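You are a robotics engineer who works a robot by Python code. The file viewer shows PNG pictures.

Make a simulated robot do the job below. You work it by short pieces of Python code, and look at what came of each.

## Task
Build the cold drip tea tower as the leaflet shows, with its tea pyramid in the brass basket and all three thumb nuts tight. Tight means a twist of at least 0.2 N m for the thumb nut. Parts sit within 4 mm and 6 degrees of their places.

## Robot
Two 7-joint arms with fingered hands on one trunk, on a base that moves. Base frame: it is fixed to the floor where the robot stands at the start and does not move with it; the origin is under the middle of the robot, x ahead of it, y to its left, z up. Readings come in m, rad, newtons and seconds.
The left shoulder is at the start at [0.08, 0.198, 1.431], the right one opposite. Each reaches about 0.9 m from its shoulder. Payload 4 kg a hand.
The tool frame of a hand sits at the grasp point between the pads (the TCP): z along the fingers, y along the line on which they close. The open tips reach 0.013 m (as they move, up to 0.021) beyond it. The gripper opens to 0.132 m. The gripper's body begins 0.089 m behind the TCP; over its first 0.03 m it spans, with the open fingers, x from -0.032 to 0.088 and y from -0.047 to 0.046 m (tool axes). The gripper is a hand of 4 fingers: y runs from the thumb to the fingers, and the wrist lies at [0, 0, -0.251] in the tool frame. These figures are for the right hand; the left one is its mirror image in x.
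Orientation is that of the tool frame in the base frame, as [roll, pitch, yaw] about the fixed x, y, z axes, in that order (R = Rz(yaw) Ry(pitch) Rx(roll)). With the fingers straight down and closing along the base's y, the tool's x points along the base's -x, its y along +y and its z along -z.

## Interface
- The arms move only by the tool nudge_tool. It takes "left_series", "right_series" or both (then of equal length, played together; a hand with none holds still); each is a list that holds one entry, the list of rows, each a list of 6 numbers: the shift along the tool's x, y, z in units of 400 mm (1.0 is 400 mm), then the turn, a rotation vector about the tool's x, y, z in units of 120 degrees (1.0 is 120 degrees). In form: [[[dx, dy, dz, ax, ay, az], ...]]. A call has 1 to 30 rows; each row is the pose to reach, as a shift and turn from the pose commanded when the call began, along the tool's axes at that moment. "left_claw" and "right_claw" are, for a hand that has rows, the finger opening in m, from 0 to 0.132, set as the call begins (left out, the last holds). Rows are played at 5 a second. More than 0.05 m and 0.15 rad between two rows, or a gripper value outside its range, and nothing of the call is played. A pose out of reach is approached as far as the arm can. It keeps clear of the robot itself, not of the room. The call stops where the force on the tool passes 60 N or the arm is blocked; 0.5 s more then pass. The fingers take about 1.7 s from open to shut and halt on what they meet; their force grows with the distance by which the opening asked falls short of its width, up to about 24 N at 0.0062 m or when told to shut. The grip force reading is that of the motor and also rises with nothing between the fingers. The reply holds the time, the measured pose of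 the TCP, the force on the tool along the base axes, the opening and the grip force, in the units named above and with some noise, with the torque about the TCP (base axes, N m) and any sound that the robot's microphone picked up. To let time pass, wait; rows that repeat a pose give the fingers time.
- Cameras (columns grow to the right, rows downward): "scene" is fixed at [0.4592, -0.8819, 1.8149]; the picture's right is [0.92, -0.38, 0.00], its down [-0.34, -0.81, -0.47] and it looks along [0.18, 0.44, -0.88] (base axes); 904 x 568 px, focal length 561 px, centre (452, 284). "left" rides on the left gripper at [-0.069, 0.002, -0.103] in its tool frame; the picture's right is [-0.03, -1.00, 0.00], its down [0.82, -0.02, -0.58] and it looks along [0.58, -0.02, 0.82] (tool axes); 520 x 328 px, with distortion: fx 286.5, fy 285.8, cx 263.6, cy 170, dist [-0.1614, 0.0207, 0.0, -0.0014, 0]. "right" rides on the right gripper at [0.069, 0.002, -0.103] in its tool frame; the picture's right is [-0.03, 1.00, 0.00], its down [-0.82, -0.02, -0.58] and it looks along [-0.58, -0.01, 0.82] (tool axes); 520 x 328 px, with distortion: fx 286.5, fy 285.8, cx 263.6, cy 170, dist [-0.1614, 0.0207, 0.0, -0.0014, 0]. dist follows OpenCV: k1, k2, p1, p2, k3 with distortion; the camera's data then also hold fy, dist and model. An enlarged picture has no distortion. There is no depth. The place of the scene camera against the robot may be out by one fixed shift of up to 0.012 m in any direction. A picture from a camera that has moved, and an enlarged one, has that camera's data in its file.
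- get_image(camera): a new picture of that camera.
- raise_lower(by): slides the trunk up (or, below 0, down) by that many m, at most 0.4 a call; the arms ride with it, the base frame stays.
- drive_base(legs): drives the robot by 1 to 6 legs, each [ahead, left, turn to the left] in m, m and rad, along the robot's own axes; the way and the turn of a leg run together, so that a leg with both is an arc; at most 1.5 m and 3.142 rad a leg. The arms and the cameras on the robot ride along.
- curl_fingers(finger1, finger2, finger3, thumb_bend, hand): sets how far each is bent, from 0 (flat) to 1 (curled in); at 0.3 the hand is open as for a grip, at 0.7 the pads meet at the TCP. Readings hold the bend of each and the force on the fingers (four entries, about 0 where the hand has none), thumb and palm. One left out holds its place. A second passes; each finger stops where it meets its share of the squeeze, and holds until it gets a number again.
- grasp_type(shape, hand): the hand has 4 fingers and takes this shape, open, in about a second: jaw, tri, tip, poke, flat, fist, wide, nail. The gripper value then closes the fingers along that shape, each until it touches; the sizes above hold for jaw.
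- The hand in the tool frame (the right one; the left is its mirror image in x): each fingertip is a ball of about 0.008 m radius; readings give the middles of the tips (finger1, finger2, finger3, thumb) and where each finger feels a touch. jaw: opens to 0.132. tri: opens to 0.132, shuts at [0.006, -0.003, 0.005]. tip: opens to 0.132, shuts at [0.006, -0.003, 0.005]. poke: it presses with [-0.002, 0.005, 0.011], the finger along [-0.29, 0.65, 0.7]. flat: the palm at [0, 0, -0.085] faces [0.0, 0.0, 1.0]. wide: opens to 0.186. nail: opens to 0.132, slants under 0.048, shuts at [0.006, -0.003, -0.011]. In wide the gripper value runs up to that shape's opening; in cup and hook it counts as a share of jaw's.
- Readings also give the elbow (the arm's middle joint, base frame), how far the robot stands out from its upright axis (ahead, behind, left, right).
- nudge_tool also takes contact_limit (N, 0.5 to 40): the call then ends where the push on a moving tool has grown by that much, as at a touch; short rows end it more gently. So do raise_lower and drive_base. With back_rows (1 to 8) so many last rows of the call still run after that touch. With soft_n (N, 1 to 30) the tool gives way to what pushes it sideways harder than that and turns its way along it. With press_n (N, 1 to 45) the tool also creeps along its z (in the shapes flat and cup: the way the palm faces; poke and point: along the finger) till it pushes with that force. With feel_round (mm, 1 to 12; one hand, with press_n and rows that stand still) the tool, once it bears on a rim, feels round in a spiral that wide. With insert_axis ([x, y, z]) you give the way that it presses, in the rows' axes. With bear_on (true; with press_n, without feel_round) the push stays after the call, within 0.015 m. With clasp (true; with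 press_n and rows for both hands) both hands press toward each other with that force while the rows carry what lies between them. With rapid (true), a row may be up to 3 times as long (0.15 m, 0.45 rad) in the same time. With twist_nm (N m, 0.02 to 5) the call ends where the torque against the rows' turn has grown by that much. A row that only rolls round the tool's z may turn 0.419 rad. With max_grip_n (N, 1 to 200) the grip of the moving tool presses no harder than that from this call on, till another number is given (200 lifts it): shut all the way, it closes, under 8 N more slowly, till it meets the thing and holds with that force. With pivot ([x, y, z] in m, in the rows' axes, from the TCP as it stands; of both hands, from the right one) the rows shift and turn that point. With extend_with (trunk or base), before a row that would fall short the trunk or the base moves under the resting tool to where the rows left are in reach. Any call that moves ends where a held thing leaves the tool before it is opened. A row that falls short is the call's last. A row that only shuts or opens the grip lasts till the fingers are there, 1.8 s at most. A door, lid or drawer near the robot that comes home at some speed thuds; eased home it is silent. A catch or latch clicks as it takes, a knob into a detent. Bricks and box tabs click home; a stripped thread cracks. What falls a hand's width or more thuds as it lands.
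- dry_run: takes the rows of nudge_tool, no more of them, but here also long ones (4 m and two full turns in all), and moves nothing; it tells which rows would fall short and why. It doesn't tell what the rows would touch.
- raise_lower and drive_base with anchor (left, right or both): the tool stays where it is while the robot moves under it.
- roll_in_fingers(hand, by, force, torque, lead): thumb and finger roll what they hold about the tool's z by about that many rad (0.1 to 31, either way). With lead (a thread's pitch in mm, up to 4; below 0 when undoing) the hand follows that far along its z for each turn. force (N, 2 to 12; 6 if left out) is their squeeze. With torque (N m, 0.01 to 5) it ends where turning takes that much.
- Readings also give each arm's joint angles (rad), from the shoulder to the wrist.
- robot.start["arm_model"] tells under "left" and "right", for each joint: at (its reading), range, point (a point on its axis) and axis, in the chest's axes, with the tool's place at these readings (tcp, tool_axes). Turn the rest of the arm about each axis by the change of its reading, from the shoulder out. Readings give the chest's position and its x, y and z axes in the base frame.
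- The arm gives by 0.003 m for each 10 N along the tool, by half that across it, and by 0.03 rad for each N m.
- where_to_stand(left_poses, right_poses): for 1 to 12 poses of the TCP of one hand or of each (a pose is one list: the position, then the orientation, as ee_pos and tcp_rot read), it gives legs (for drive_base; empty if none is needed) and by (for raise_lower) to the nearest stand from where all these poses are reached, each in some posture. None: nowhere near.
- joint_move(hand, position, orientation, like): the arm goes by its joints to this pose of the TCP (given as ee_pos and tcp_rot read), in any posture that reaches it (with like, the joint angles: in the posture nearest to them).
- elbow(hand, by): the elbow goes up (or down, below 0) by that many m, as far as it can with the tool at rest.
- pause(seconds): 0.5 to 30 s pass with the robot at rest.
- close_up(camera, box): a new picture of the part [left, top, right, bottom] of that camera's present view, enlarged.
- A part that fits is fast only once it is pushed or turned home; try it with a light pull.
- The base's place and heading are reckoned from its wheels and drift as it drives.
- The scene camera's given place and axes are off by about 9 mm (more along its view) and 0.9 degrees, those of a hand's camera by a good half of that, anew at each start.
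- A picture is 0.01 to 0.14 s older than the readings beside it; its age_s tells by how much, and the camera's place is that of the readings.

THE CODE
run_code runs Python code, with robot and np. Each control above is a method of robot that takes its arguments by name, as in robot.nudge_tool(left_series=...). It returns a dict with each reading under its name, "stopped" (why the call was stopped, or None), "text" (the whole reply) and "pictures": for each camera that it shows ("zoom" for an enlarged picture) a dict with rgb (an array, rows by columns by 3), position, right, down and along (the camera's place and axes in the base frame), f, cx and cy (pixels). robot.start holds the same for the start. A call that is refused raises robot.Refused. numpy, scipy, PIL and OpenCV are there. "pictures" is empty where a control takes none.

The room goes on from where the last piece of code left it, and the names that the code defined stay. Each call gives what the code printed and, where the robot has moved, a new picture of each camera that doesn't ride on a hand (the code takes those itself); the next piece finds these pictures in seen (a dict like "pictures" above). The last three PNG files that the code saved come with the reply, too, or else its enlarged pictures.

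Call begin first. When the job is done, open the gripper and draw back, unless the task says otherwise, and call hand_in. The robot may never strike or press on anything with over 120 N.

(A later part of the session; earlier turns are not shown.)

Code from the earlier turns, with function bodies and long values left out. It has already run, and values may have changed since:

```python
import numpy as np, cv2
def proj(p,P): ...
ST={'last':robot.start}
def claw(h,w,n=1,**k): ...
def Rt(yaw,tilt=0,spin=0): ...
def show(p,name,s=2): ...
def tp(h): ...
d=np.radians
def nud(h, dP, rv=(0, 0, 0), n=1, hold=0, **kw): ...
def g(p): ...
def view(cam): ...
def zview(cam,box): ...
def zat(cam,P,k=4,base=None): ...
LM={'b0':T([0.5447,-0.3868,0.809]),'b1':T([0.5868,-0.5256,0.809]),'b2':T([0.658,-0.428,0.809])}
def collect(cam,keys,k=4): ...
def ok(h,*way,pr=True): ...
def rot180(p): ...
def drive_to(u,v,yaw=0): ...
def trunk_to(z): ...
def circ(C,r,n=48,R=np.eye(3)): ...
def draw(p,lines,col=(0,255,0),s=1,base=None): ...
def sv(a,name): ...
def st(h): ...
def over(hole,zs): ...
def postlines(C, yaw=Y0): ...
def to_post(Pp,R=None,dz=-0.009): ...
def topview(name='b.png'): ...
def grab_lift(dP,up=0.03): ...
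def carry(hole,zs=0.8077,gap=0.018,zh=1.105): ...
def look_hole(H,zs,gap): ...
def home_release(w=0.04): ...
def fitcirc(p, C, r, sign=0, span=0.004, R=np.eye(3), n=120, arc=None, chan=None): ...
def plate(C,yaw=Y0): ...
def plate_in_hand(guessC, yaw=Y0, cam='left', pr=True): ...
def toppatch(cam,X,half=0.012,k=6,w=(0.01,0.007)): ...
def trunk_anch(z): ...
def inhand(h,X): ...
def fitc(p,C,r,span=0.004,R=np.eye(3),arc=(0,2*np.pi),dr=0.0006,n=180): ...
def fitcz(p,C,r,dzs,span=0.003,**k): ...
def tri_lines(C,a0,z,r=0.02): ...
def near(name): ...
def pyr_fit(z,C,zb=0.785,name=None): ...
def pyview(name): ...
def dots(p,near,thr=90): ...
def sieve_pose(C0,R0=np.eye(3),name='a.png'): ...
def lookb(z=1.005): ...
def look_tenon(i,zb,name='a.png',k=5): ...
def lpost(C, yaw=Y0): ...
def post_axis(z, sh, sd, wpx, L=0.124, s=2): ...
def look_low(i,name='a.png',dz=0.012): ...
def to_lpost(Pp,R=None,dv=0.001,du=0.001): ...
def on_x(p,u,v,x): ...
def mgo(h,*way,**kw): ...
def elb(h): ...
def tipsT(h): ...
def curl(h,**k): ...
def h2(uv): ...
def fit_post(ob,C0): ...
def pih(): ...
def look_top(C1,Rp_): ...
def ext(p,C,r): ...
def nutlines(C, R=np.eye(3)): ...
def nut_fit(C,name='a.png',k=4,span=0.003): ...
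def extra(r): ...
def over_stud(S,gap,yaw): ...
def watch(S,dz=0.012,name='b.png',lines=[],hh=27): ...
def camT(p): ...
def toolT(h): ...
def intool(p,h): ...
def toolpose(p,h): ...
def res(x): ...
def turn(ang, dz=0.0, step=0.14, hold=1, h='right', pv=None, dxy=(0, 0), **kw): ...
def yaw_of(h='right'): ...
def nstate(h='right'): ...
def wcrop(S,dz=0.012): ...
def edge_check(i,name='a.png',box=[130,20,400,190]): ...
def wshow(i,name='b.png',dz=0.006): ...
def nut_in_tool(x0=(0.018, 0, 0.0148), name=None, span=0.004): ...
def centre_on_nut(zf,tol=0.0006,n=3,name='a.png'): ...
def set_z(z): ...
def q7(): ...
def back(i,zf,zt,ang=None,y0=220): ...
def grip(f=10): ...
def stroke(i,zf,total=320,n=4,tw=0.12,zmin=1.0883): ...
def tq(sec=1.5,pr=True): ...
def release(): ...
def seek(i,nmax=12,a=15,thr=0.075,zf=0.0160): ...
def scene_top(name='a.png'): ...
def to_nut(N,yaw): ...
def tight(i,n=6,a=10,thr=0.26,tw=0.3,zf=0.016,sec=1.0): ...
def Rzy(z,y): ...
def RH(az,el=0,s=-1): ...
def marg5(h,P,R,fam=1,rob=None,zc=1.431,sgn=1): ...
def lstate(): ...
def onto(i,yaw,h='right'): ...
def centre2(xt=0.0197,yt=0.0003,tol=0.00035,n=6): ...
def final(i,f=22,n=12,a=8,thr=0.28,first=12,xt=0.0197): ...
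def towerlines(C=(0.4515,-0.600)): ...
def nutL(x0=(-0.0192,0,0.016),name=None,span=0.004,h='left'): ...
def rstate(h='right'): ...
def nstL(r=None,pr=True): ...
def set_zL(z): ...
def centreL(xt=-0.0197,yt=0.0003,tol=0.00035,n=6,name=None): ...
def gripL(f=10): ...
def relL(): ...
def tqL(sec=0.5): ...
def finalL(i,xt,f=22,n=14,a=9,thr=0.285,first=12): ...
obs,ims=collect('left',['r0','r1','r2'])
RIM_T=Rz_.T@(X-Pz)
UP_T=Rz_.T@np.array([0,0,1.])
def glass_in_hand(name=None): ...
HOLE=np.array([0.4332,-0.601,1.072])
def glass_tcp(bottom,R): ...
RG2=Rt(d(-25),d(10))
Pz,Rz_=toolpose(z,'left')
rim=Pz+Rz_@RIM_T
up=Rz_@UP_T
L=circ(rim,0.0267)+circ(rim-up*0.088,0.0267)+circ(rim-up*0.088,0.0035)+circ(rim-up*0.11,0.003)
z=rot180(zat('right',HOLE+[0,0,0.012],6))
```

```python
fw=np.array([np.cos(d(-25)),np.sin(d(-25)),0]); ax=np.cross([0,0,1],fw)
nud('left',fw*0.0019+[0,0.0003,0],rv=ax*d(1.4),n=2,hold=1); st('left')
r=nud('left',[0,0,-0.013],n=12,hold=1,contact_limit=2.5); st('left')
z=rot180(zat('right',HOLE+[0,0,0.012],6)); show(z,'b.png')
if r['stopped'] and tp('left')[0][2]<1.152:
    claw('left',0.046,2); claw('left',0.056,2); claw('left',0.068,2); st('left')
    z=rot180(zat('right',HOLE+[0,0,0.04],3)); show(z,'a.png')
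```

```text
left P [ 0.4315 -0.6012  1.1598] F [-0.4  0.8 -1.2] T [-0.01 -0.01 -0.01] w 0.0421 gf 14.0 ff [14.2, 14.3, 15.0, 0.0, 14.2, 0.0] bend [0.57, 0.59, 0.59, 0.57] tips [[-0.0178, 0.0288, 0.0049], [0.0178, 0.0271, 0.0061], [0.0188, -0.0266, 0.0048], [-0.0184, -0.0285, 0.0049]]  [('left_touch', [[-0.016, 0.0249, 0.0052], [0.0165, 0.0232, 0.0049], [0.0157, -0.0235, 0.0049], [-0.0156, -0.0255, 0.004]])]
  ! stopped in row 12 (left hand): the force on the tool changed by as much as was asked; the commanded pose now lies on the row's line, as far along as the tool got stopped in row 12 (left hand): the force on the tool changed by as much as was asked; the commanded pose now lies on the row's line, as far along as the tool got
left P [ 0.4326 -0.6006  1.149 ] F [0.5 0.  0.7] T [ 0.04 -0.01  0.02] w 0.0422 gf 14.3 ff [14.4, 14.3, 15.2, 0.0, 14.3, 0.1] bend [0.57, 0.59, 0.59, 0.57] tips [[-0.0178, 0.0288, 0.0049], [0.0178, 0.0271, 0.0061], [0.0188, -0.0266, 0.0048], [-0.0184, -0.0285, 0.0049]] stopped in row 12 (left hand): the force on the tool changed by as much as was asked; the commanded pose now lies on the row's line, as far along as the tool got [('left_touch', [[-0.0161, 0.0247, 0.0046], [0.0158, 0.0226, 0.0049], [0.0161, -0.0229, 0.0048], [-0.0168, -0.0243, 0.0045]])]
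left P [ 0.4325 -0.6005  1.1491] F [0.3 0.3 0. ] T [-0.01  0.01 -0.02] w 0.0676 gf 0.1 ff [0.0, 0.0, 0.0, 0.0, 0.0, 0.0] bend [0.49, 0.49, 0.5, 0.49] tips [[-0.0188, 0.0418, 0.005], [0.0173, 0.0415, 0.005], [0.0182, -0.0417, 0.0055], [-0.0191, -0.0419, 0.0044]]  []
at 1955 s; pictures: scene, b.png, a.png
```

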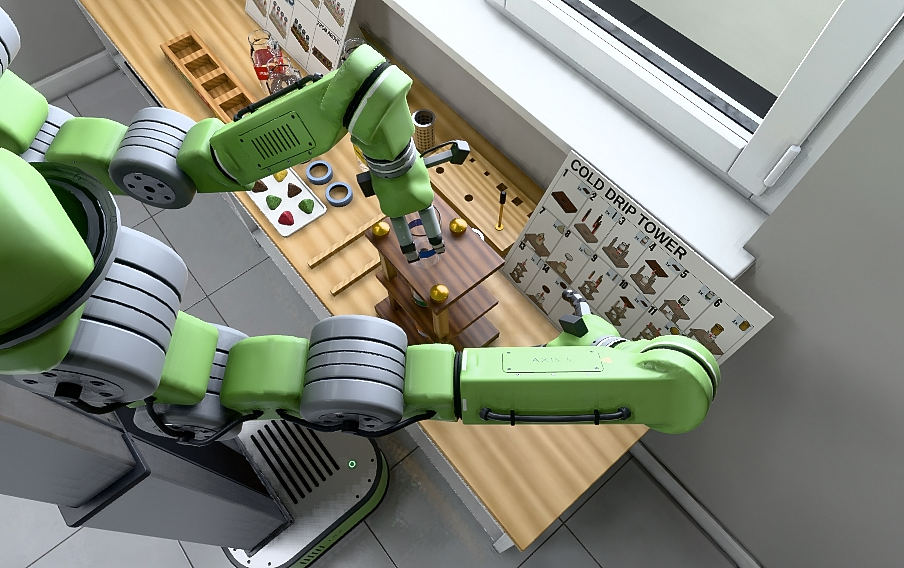

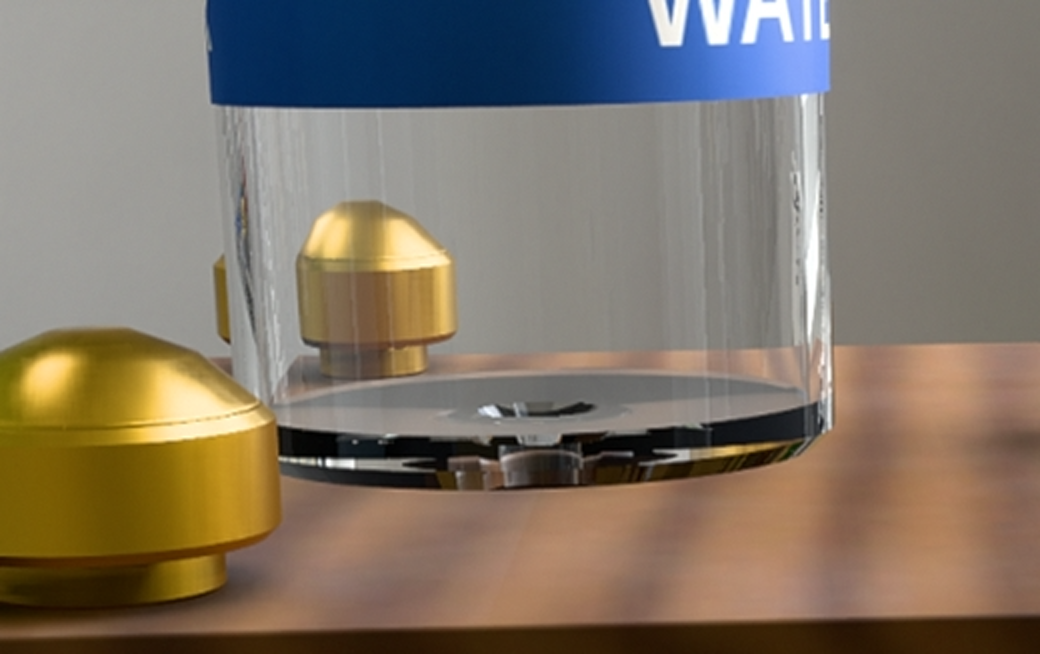

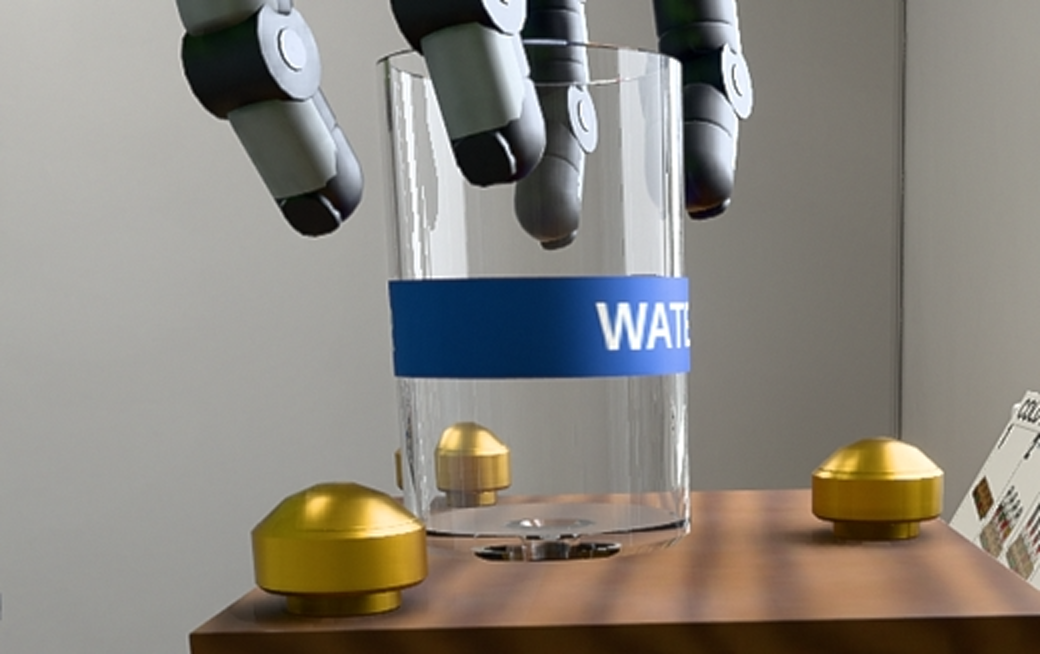

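```python
nud('left',-RG2[:,2]*0.012+[0,0,0.028],n=6,hold=1,contact_limit=3); st('left')
RIM=np.array([0.4345,-0.6015,1.1626])
PIN=np.array([0.018,0,0.005])
ROD=np.array([0.6846,-0.5209,0.9284])
for tilt in (40,48,55):
    print(tilt,'pick',[[marg5('left',ROD-[0,0,0.012]-Rt(d(y),d(tilt))@PIN,Rt(d(y),d(tilt)),zc=zc)[0] for zc in (1.43,1.35,1.30)] for y in (0,-15,-28)],
     'place',[[marg5('left',np.r_[RIM[:2],z]-Rt(d(y),d(tilt))@PIN,Rt(d(y),d(tilt)))[0] for z in (1.184,1.25,1.31)] for y in (-15,-30,-45)])
R=Rt(d(-30),d(40))
mgo('left',(np.r_[RIM[:2],1.215]-R@PIN,R),step=0.015,contact_limit=3)
z=zat('left',RIM,2.2); X,rr,s=fitc(z,RIM,0.0267,span=0.004,dr=0.001); print(X,rr,s)
sv(draw(z,circ(X,rr)+circ(X-[0,0,0.087],0.0035),s=2),'a.png')
```

```text
left P [ 0.4308 -0.6002  1.1878] F [0.2 0.4 0.7] T [-0.02 -0.    0.  ] w 0.0678 gf 0.1 ff [0.0, 0.0, 0.0, 0.0, 0.0, 0.0] bend [0.49, 0.49, 0.5, 0.49] tips [[-0.0188, 0.0418, 0.005], [0.0173, 0.0415, 0.005], [0.0182, -0.0417, 0.0055], [-0.0191, -0.0419, 0.0044]]  []
40 pick [[0.44, 0.48, 0.53], [0.17, 0.24, 0.31], [-0.08, 0.03, 0.1]] place [[0.55, 0.37, 0.22], [0.6, 0.42, 0.23], [0.55, 0.45, 0.25]]
48 pick [[0.56, 0.54, 0.56], [0.2, 0.22, 0.26], [-0.18, -0.05, 0.02]] place [[0.72, 0.53, 0.37], [0.71, 0.57, 0.39], [0.46, 0.53, 0.43]]
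55 pick [[0.71, 0.63, 0.61], [0.31, 0.24, 0.26], [-0.26, -0.14, -0.07]] place [[0.78, 0.67, 0.54], [0.65, 0.68, 0.55], [0.33, 0.45, 0.55]]
left at [ 0.4426 -0.607   1.2306] err mm [ 1.1  0.2 -0.2] deg [ 0.2  0.1 -0. ] F [ 0.2 -0.3  0.2] w 0.0678
[ 0.4351 -0.6011  1.1626] 0.0267 0.72
at 1959 s; pictures: scene, a.png
```

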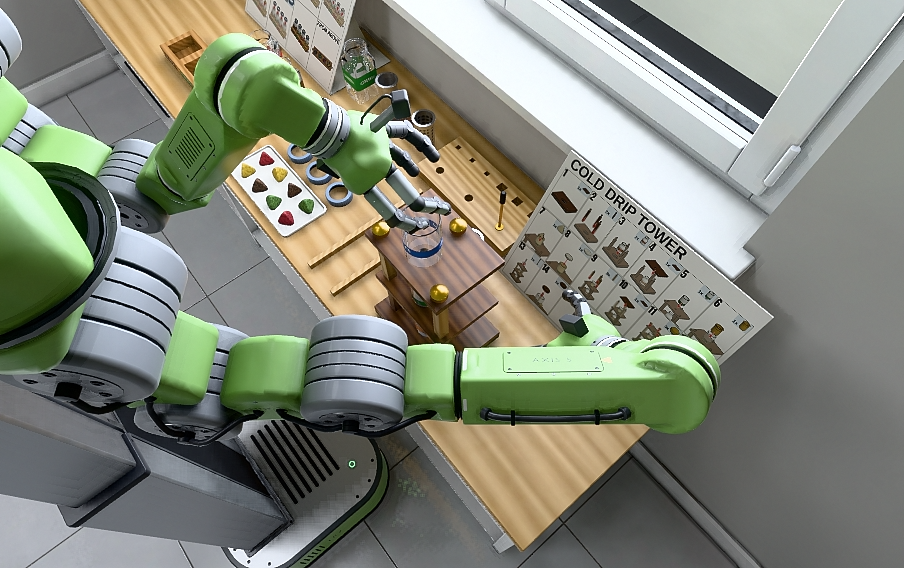

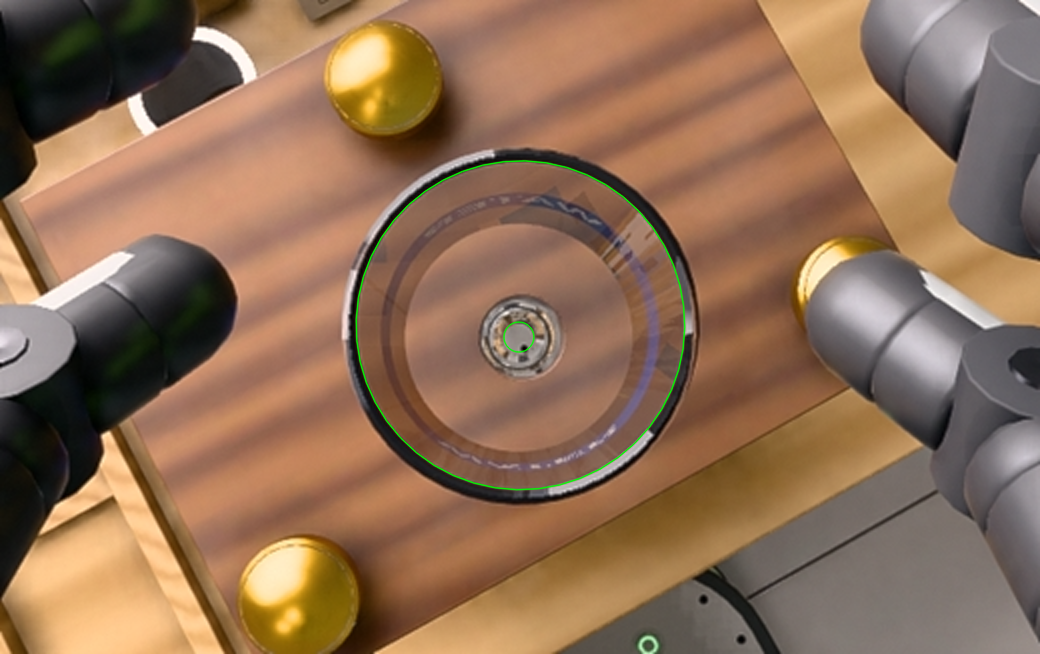

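```python
RIM=X.copy()
LID=np.array([0.715,-0.135,0.792])
for rob in [(0.01,-0.36,0),(0.01,-0.30,0),(0.0,-0.33,-0.2)]:
    print(rob)
    for tilt in (36,42):
        print('  ',tilt,'pick',[(y,[marg5('left',ROD-[0,0,0.012]-Rt(d(y),d(tilt))@PIN,Rt(d(y),d(tilt)),rob=rob,zc=zc)[0] for zc in (1.36,1.30,1.25)]) for y in (-30,-40)],
         'place',[(y,[marg5('left',np.r_[RIM[:2],z]-Rt(d(y),d(tilt))@PIN,Rt(d(y),d(tilt)),rob=rob)[0] for z in (1.184,1.31)]) for y in (-30,-45)])
    for tilt in (0,10,20):
        print('   lid',tilt,[marg5('left',LID,Rt(0,d(tilt)),rob=rob,zc=zc)[0] for zc in (1.30,1.25,1.2)],'place',[marg5('left',np.r_[RIM[:2],z],Rt(d(-40),d(tilt)),rob=rob)[0] for z in (1.17,1.225)])
```

```text
(0.01, -0.36, 0)
   36 pick [(-30, [0.08, 0.14, 0.22]), (-40, [-0.06, 0.01, 0.09])] place [(-30, [0.68, 0.39]), (-45, [0.6, 0.42])]
   42 pick [(-30, [0.04, 0.12, 0.19]), (-40, [-0.14, -0.04, 0.01])] place [(-30, [0.75, 0.45]), (-45, [0.6, 0.48])]
   lid 0 [-9, -9, 0.3] place [0.26, 0.12]
   lid 10 [0.14, 0.25, 0.35] place [0.41, 0.3]
   lid 20 [0.12, 0.2, 0.29] place [0.52, 0.36]
(0.01, -0.3, 0)
   36 pick [(-30, [0.09, 0.16, 0.22]), (-40, [-0.07, 0.02, 0.09])] place [(-30, [0.73, 0.56]), (-45, [0.63, 0.57])]
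   42 pick [(-30, [0.09, 0.15, 0.19]), (-40, [-0.11, -0.02, 0.05])] place [(-30, [0.76, 0.59]), (-45, [0.57, 0.59])]
   lid 0 [-9, -9, 0.27] place [0.37, 0.26]
   lid 10 [0.16, 0.27, 0.37] place [0.5, 0.4]
   lid 20 [0.16, 0.24, 0.33] place [0.62, 0.53]
(0.0, -0.33, -0.2)
   36 pick [(-30, [0.13, 0.19, 0.27]), (-40, [-0.01, 0.06, 0.14])] place [(-30, [0.66, 0.35]), (-45, [0.63, 0.38])]
   42 pick [(-30, [0.1, 0.18, 0.22]), (-40, [-0.08, 0.02, 0.07])] place [(-30, [0.72, 0.42]), (-45, [0.65, 0.44])]
   lid 0 [-9, 0.34, 0.46] place [0.26, 0.12]
   lid 10 [0.23, 0.32, 0.44] place [0.4, 0.3]
   lid 20 [0.18, 0.27, 0.37] place [0.47, 0.34]
at 1959 s; pictures: none, as the robot has not moved
```

```python
rob=(0.01,-0.33,0)
for tilt in (22,26,30):
    print(tilt,'pick',[(y,[marg5('left',ROD-[0,0,0.012]-Rt(d(y),d(tilt))@PIN,Rt(d(y),d(tilt)),rob=rob,zc=zc)[0] for zc in (1.36,1.30,1.25)]) for y in (-15,-25)],
         'place',[(y,[marg5('left',np.r_[RIM[:2],z]-Rt(d(y),d(tilt))@PIN,Rt(d(y),d(tilt)),rob=rob)[0] for z in (1.184,1.31)]) for y in (-30,-45)])
for P,R in [((0.33,-0.90,1.10),Rt(d(60),d(42))),((0.33,-0.90,1.08),Rt(d(55),d(45))),((0.31,-0.90,1.10),Rt(d(50),d(45)))]:
    print(marg5('right',np.array(P),R,zc=1.425), ok('right',(np.array(P),R)))
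```

```text
22 pick [(-15, [-9, -9, 0.3]), (-25, [-9, -9, 0.24])] place [(-30, [0.55, 0.37]), (-45, [0.6, 0.35])]
26 pick [(-15, [-9, 0.3, 0.36]), (-25, [-9, 0.22, 0.27])] place [(-30, [0.59, 0.4]), (-45, [0.59, 0.38])]
30 pick [(-15, [0.26, 0.32, 0.39]), (-25, [0.15, 0.22, 0.29])] place [(-30, [0.65, 0.42]), (-45, [0.59, 0.4])]
dry: right hand would fall short: row 1, 2, 3 (row 1: joint 3, 6 at its end (1 is at the shoulder); short by 0.005 m and 0.017 rad; no clear posture reaches the last pose from here; it does with the base -0.071 m ahead and 0.071 to the left; it does with the tool turned by [-0.035, -0.192, -0.175] rad about the base axes; with extend_with the robot looks for a place from which the rows are in reach) | right fingertips at the last pose, as now bent (base frame): [[0.502, -0.746, 1.085], [0.508, -0.719, 1.109], [0.653, -0.752, 1.109], [0.647, -0.778, 1.085]]
(-9, None) False
dry: right hand would fall short: row 2, 3 (row 2: joint 3, 6 at its end (1 is at the shoulder); short by 0.042 m and 0.157 rad; no clear posture reaches the last pose from here; it does with the base 0.0 m ahead and 0.1 to the left; it does with the tool turned by [-0.052, -0.175, -0.192] rad about the base axes; with extend_with the robot looks for a place from which the rows are in reach) | right fingertips at the last pose, as now bent (base frame): [[0.503, -0.738, 1.064], [0.511, -0.714, 1.09], [0.652, -0.759, 1.09], [0.644, -0.783, 1.064]]
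(-9, None) False
dry: right hand would fall short: row 2, 3, 4 (row 2: joint 3, 6 at its end (1 is at the shoulder); short by 0.043 m and 0.157 rad; no clear posture reaches the last pose from here; it does with the base -0.071 m ahead and 0.071 to the left; it does with the tool turned by [-0.07, -0.175, -0.192] rad about the base axes; with extend_with the robot looks for a place from which the rows are in reach) | right fingertips at the last pose, as now bent (base frame): [[0.486, -0.738, 1.084], [0.495, -0.714, 1.11], [0.632, -0.771, 1.11], [0.622, -0.795, 1.084]]
(-9, None) False
at 1959 s; pictures: scene
```

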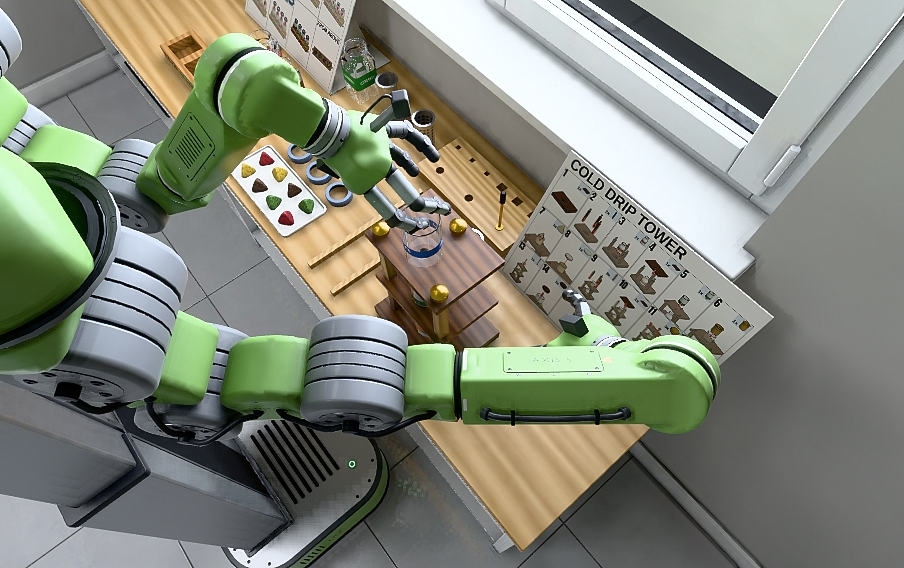

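```python
c=[(P,R) for P,R in [((0.34,-0.905,1.085),Rt(d(62),d(38))),((0.33,-0.895,1.06),Rt(d(60),d(35)))] if ok('right',(np.array([0.42,-0.87,1.08]),Rt(d(75),d(38))),(np.array(P),R))]
print(c[0][0])
mgo('right',(np.array([0.42,-0.87,1.08]),Rt(d(75),d(38))),(np.array(c[0][0]),c[0][1]),step=0.03)
mgo('left',(np.array([0.53,-0.50,1.235]),Rt(d(-20),d(40))),(np.array([0.61,-0.44,1.14]),Rt(d(-5),d(40))),(np.array([0.62,-0.46,1.08]),Rt(0,d(40))),step=0.025)
drive_to(0.01,-0.36,0); print(tp('left')[0],tp('right')[0],elb('right'))
mgo('left',(np.array([0.62,-0.37,1.02]),Rt(0,d(40))),step=0.03,claw=0.1)
obs,ims=collect('left',['r0','r1','r2']); print([(o['key'],o['s'],o['X']-LM[o['key']]) for o in obs])
show(view('left'),'a.png'); show(rot180(view('right')),'b.png')
```

```text
dry: right hand would fall short: row 3, 4 (row 3: joint 3, 6 at its end (1 is at the shoulder); short by 0.012 m and 0.035 rad; no clear posture reaches the last pose from here; it does with the base 0.0 m ahead and 0.1 to the left; it does with the tool turned by [-0.035, -0.209, -0.157] rad about the base axes; with extend_with the robot looks for a place from which the rows are in reach) | right fingertips at the last pose, as now bent (base frame): [[0.513, -0.751, 1.071], [0.518, -0.723, 1.093], [0.664, -0.75, 1.093], [0.658, -0.778, 1.071]]
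dry: right hand would fall short: row 4 (row 4: joint 3, 6 at its end (1 is at the shoulder); short by 0.048 m and 0.14 rad; no clear posture reaches the last pose from here; it does with the base 0.0 m ahead and 0.1 to the left; it does with the tool turned by [-0.052, -0.209, -0.157] rad about the base axes; with extend_with the robot looks for a place from which the rows are in reach) | right fingertips at the last pose, as now bent (base frame): [[0.5, -0.743, 1.046], [0.507, -0.714, 1.067], [0.651, -0.746, 1.067], [0.645, -0.775, 1.046]]
Traceback (most recent call last):
  File "code255", line 2, in <module>
    print(c[0][0])
          ~^^^
IndexError: list index out of range
at 1959 s; pictures: scene
```

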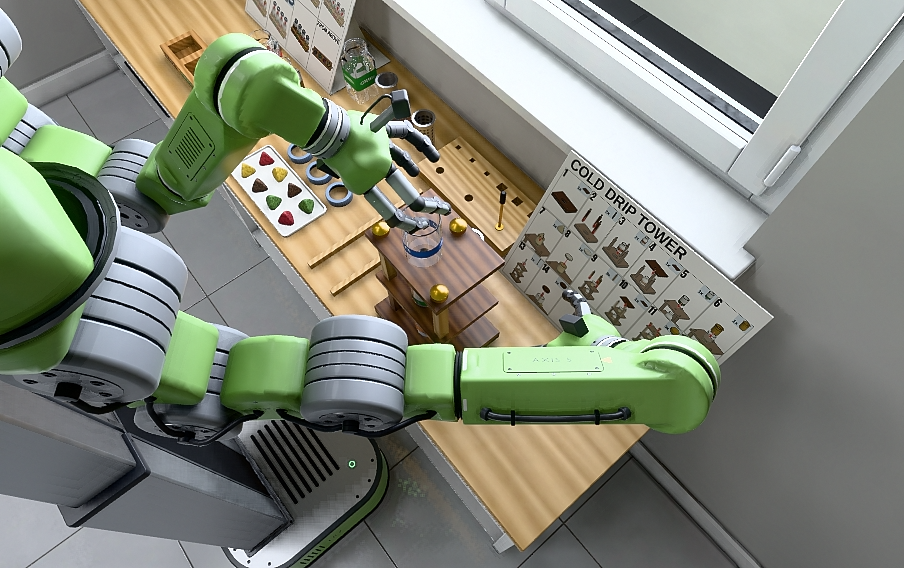

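```python
rob=(0.01,-0.36,0); res=[]
for u in (0.36,0.40,0.44,0.48):
  for v in (-0.80,-0.84):
    for z in (1.06,1.10):
      for tilt in (35,45):
        yaw=np.degrees(np.arctan2(-0.601-v,0.434-u))
        m=marg5('right',np.array([u,v,z]),Rt(d(yaw),d(tilt)),rob=rob,zc=1.425)[0]; res.append((m,u,v,z,tilt,round(yaw)))
res.sort(reverse=True); print(res[:14]); print(ST['last']['right_joint angles'],tp('right')[0])
```

```text
[(0.05, 0.48, -0.8, 1.06, 35, 103), (0.05, 0.48, -0.84, 1.06, 35, 101), (0.04, 0.4, -0.84, 1.06, 35, 82), (0.03, 0.44, -0.8, 1.06, 35, 92), (0.03, 0.4, -0.8, 1.06, 35, 80), (0.01, 0.36, -0.8, 1.06, 45, 70), (0.01, 0.36, -0.84, 1.06, 35, 73), (0.0, 0.48, -0.8, 1.06, 45, 103), (-0.0, 0.36, -0.8, 1.06, 35, 70), (-0.03, 0.48, -0.84, 1.1, 45, 101), (-0.05, 0.44, -0.84, 1.06, 35, 91), (-0.09, 0.44, -0.84, 1.06, 45, 91), (-9, 0.48, -0.8, 1.1, 45, 103), (-9, 0.48, -0.8, 1.1, 35, 103)]
[0.721, 0.08, 1.492, 0.093, 2.449, 2.871, -1.798] [ 0.4657 -0.8144  1.0853]
at 1959 s; pictures: none, as the robot has not moved
```

```python
rob=(0.008,-0.42,0)
cor=np.array([0.519,-0.511,1.072])
for tilt in (28,32,36):
    out=[]
    for y in (-15,-22,-28):
        R=Rt(d(y),d(tilt)); P=ROD-[0,0,0.012]-R@PIN
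        dist=min(np.linalg.norm(P-R[:,2]*s-cor) for s in np.linspace(0.1,0.27,18))
        out.append((y,round(dist,3),[marg5('left',P,R,rob=rob,zc=zc)[0] for zc in (1.34,1.28)]))
    print(tilt,'pick',out,'place',[(y,[marg5('left',np.r_[RIM[:2],z]-Rt(d(y),d(tilt))@PIN,Rt(d(y),d(tilt)),rob=rob)[0] for z in (1.184,1.31)]) for y in (-30,-45)])
for tilt in (8,14,20):
    print('   lid',tilt,[(y,[marg5('left',LID,Rt(d(y),d(tilt)),rob=rob,zc=zc)[0] for zc in (1.30,1.25,1.2)]) for y in (0,20)],'place',[marg5('left',np.r_[RIM[:2],z],Rt(d(-40),d(tilt)),rob=rob)[0] for z in (1.17,1.225)])
```

```text
28 pick [(-15, np.float64(0.095), [0.29, 0.37]), (-22, np.float64(0.099), [0.22, 0.3]), (-28, np.float64(0.104), [0.16, 0.24])] place [(-30, [0.46, 0.17]), (-45, [0.44, 0.14])]
32 pick [(-15, np.float64(0.081), [0.28, 0.35]), (-22, np.float64(0.087), [0.19, 0.29]), (-28, np.float64(0.094), [0.12, 0.22])] place [(-30, [0.52, 0.21]), (-45, [0.53, 0.18])]
36 pick [(-15, np.float64(0.067), [0.29, 0.36]), (-22, np.float64(0.075), [0.19, 0.26]), (-28, np.float64(0.084), [0.11, 0.18])] place [(-30, [0.56, 0.26]), (-45, [0.57, 0.24])]
   lid 8 [(0, [-9, 0.2, 0.33]), (20, [-9, 0.26, 0.38])] place [0.25, 0.14]
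   lid 14 [(0, [0.11, 0.21, 0.31]), (20, [0.21, 0.31, 0.37])] place [0.33, 0.18]
   lid 20 [(0, [0.09, 0.17, 0.26]), (20, [0.21, 0.31, 0.4])] place [0.36, 0.25]
at 1959 s; pictures: none, as the robot has not moved
```

```python
mgo('left',(np.array([0.53,-0.50,1.235]),Rt(d(-20),d(40))),(np.array([0.60,-0.41,1.16]),Rt(d(-10),d(36))),(np.array([0.63,-0.40,1.13]),Rt(d(-5),d(34))),step=0.025)
drive_to(0.008,-0.42,0); trunk_to(1.32); print(tp('left')[0],tp('right')[0],elb('right'),elb('left'))
obs,ims=collect('left',['r0','r1','r2']); print([(o['key'],o['s'],o['X']-LM[o['key']]) for o in obs])
show(view('left'),'a.png'); show(rot180(view('right')),'b.png')
```

```text
left at [ 0.6289 -0.3995  1.1285] err mm [ 1.1 -0.5  1.5] deg [-0.1  0.   0.1] F [-0.4 -0.5  0.1] w 0.0678
drive None  [ 0.0095 -0.418  -0.0011]
trunk None  1.3217
[ 0.631  -0.3678  1.0333] [ 0.4656 -0.7816  0.9863] [ 0.223 -0.736  1.189] [ 0.23  -0.268  1.096]
[('r0', np.float32(1.5128732), array([-0.0009, -0.0005,  0.    ])), ('r1', np.float32(1.6176134), array([-0.0001, -0.0003,  0.    ])), ('r2', np.float32(1.5219429), array([-0.0003, -0.0004,  0.    ]))]
at 1966 s; pictures: scene, a.png, b.png
```

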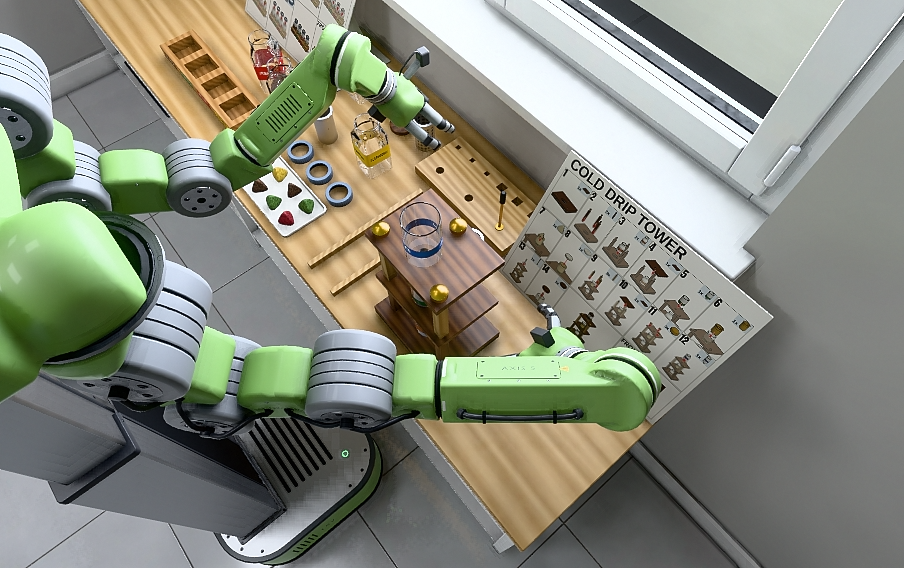

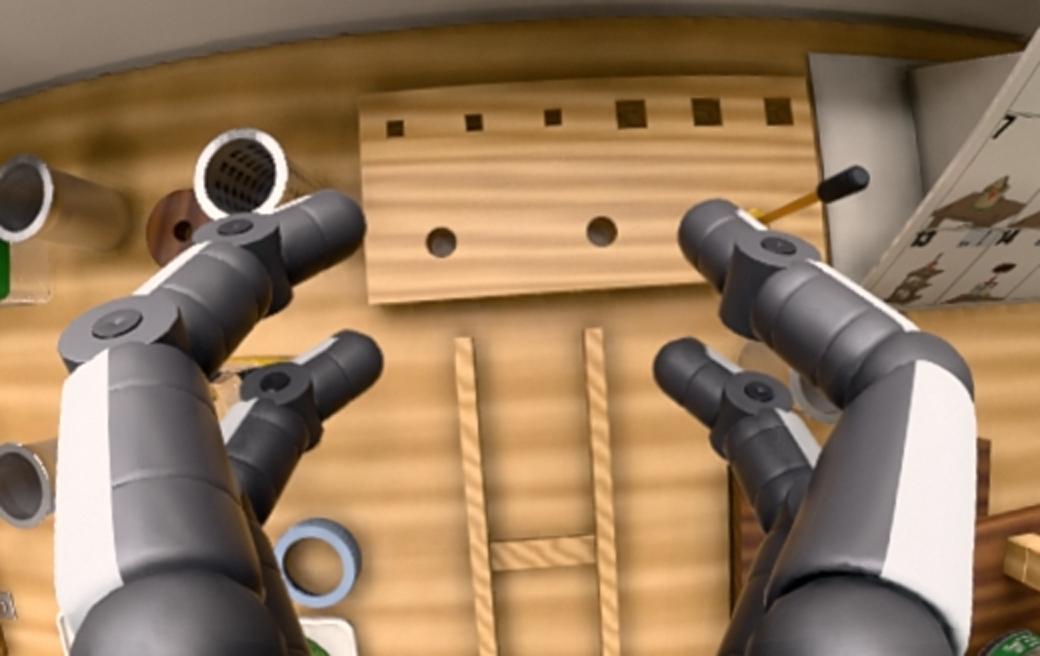

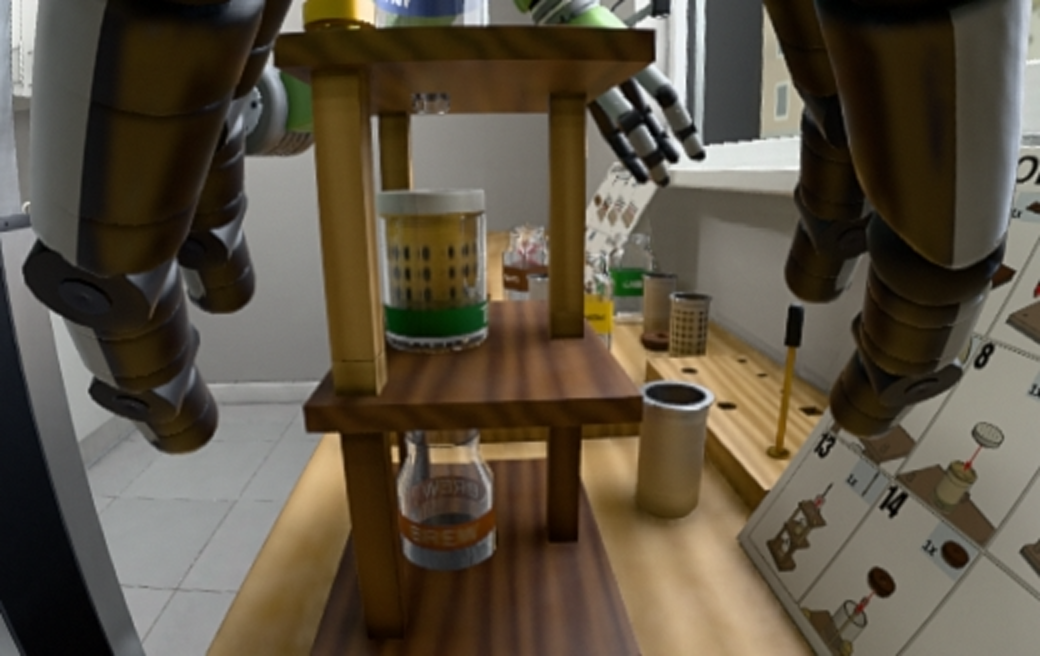

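```python
RR=Rt(d(-25),d(28))
PR=ROD-[0,0,0.013]-RR@PIN
mgo('left',(np.array([0.68,-0.45,1.01]),Rt(d(-20),d(30))),(PR+[0,0,0.055],RR),step=0.015,contact_limit=3,claw=0.034)
print(elb('left'))
z=zat('left',ROD-[0,0,0.04],3); 
sv(draw(z,circ(ROD,0.006)+circ(ROD-[0,0,0.03],0.006)+circ(ROD-[0,0,0.118],0.009),s=2),'a.png')
show(rot180(zview('right',[30,0,160,110])),'b.png')
p=rot180(zat('right',ROD+[0,0,0.02],3)); sv(draw(p,circ(ROD,0.006),s=2),'c.png')
```

```text
left at [ 0.696  -0.5284  0.9812] err mm [0.9 1.8 2.1] deg [-0.1 -0.1  0.6] F [-0.1 -0.2  0.6] w 0.0335
[ 0.32  -0.341  1.151]
at 1975 s; pictures: scene, a.png, b.png, c.png
```

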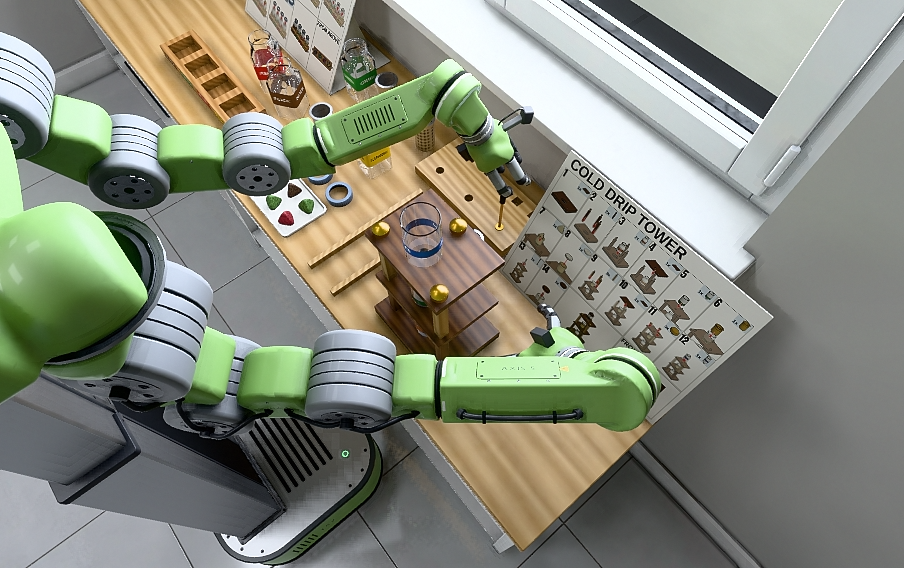

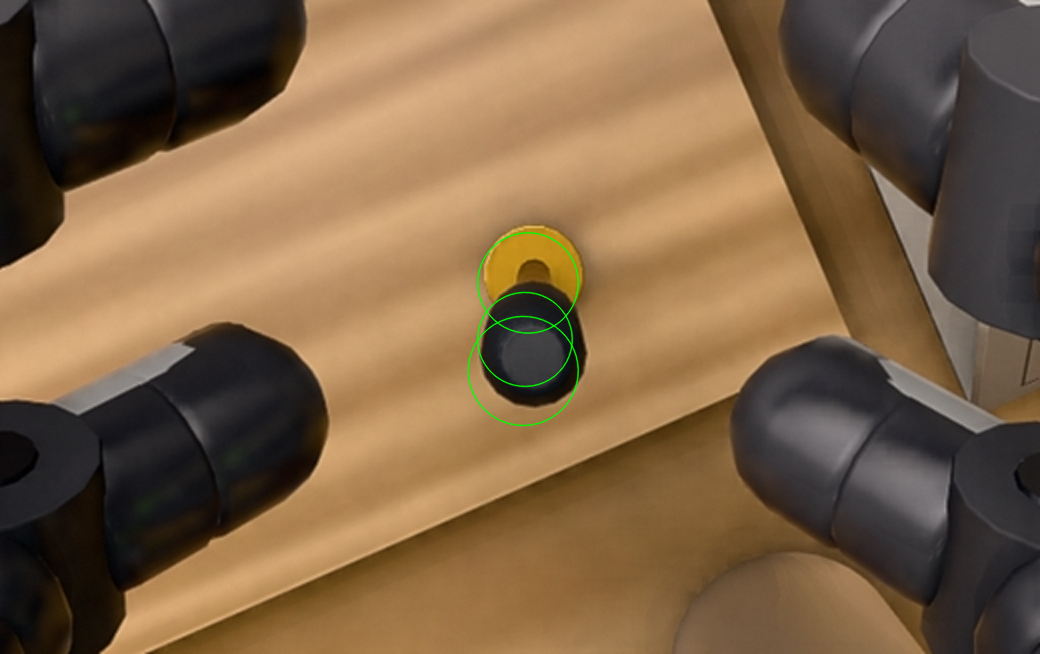

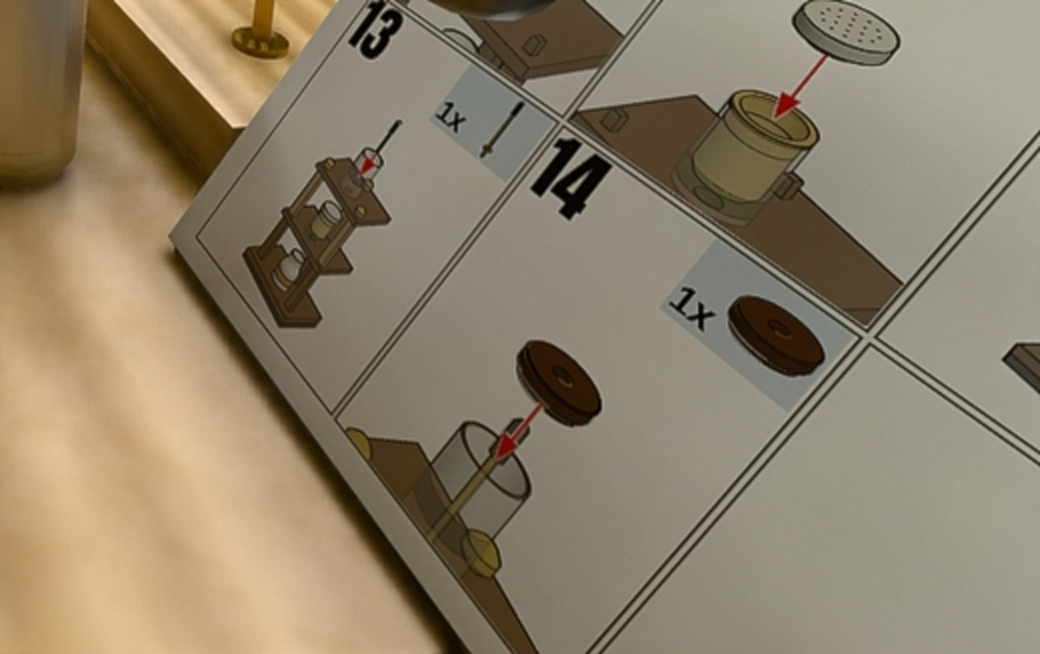

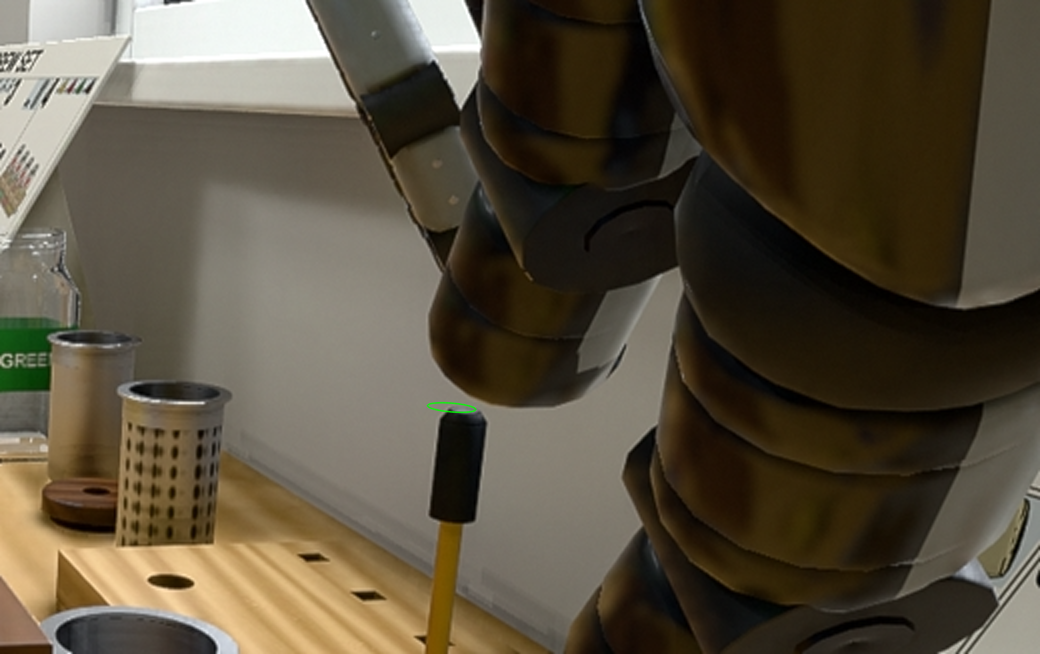

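```python
z=zat('left',ROD,6); X,rr,s=fitc(z,ROD,0.004,span=0.004,dr=0.0008); print(X,rr,s)
ROD2=X.copy(); PR=ROD2-[0,0,0.0135]-RR@PIN
mgo('left',(PR+[0,0,0.025],RR),(PR,RR),step=0.006,contact_limit=3,claw=0.030)
def knob_in_tool(name=None,dz=0.0135):
    R=tp('left')[1]; up=R.T@np.array([0,0,1.]); C=PIN+up*dz
    b=intool(view('left'),'left'); u,v=proj(b,C); w,hh=520/5,328/5
    z=intool(zview('left',[u-w/2,v-hh/2-8,u+w/2,v+hh/2-8]),'left')
    e1=np.cross([0,1,0],up); e1/=np.linalg.norm(e1); Rn=np.c_[e1,np.cross(up,e1),up]
    X,rr,s=fitc(z,C,0.004,span=0.003,dr=0.0006,R=Rn)
    cc=lambda X,r:[(X+Rn@[r*np.cos(a),r*np.sin(a),0],X+Rn@[r*np.cos(a+0.2),r*np.sin(a+0.2),0]) for a in np.arange(0,6.3,0.2)]
    if name: sv(draw(z,cc(X,rr)+cc(PIN,0.006)+cc(X-up*0.118,0.009),s=2),name)
    e=R@(X-C); print('knob off (table mm)',(e*1000).round(1),'r',round(rr*1000,2),s); return e
e=knob_in_tool('a.png')
p=rot180(zat('right',ROD+[0,0,0.0],4)); show(p,'c.png'); print(elb('left'))
```

```text
[ 0.6854 -0.5225  0.9284] 0.0034666666666666665 0.75
left at [ 0.699  -0.5291  0.9269] err mm [-1.4  0.9  0.9] deg [-0.1  0.2 -0.1] F [-0.1 -0.2  0.7] w 0.0287
knob off (table mm) [-1.3  1.4  0. ] r 4.4 0.68
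[ 0.314 -0.34   1.132]
at 1978 s; pictures: scene, a.png, c.png
```

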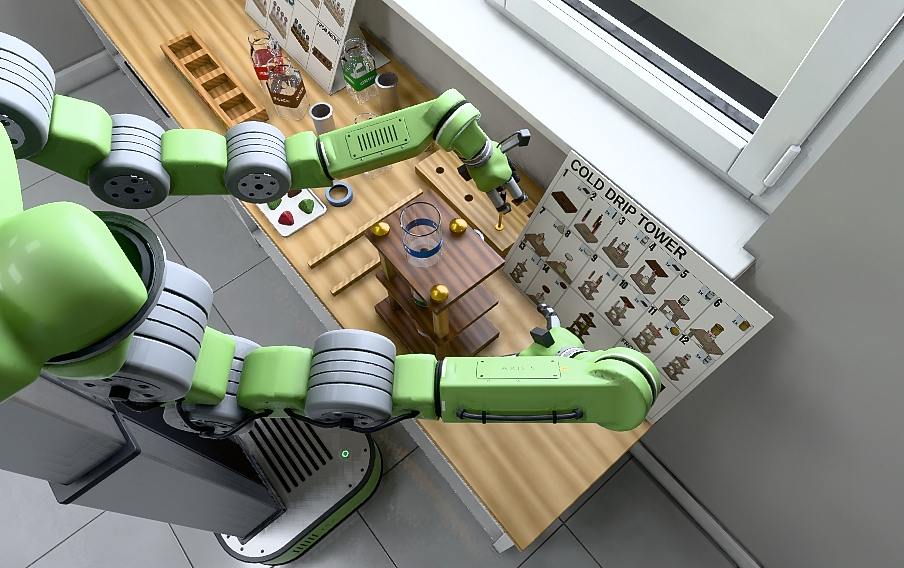

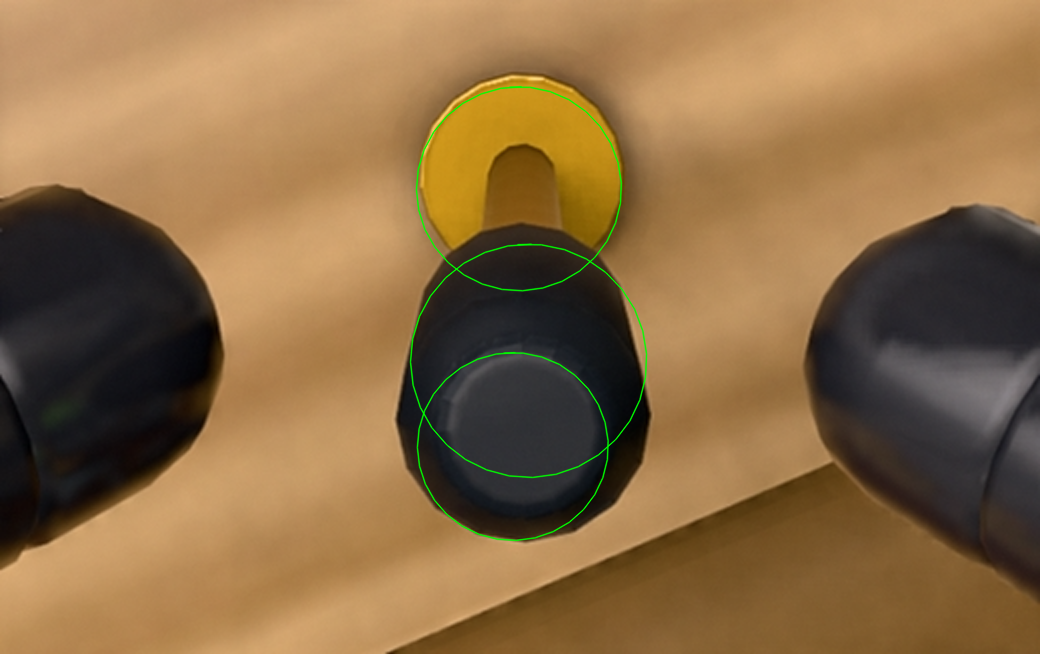

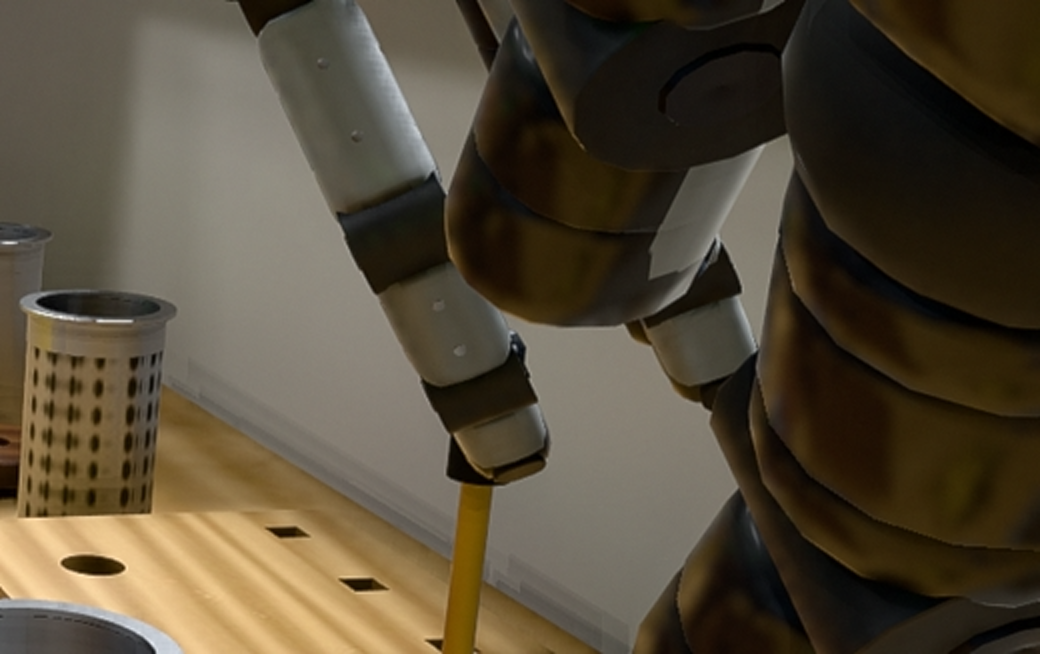

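```python
fw=np.array([np.cos(d(-25)),np.sin(d(-25)),0]); rt=np.cross(fw,[0,0,1])
nud('left',-fw*0.0009+rt*0.0005,hold=2)
claw('left',0.018,2,max_grip_n=8); knob_in_tool('c.png')
claw('left',0.0,7,max_grip_n=8); st('left'); knob_in_tool('a.png')
```

```text
knob off (table mm) [-0.1  1.8  0. ] r 4.4 0.68
left P [ 0.6965 -0.5294  0.927 ] F [ 0.8 -0.   0. ] T [-0.03 -0.01  0.02] w 0.0001 gf 7.6 ff [0.1, 8.0, 7.9, 0.0, 0.0, 0.0] bend [0.71, 0.68, 0.68, 0.7] tips [[-0.0183, 0.0065, 0.0051], [0.0182, 0.0108, 0.0052], [0.0177, -0.0111, 0.0048], [-0.0188, -0.0038, 0.0043]]  [('left_touch', [None, [0.0193, 0.0064, 0.0047], [0.0181, -0.006, 0.0049], None])]
knob off (table mm) [-0.7  1.1  0. ] r 4.4 0.66
at 1981 s; pictures: scene, c.png, a.png
```

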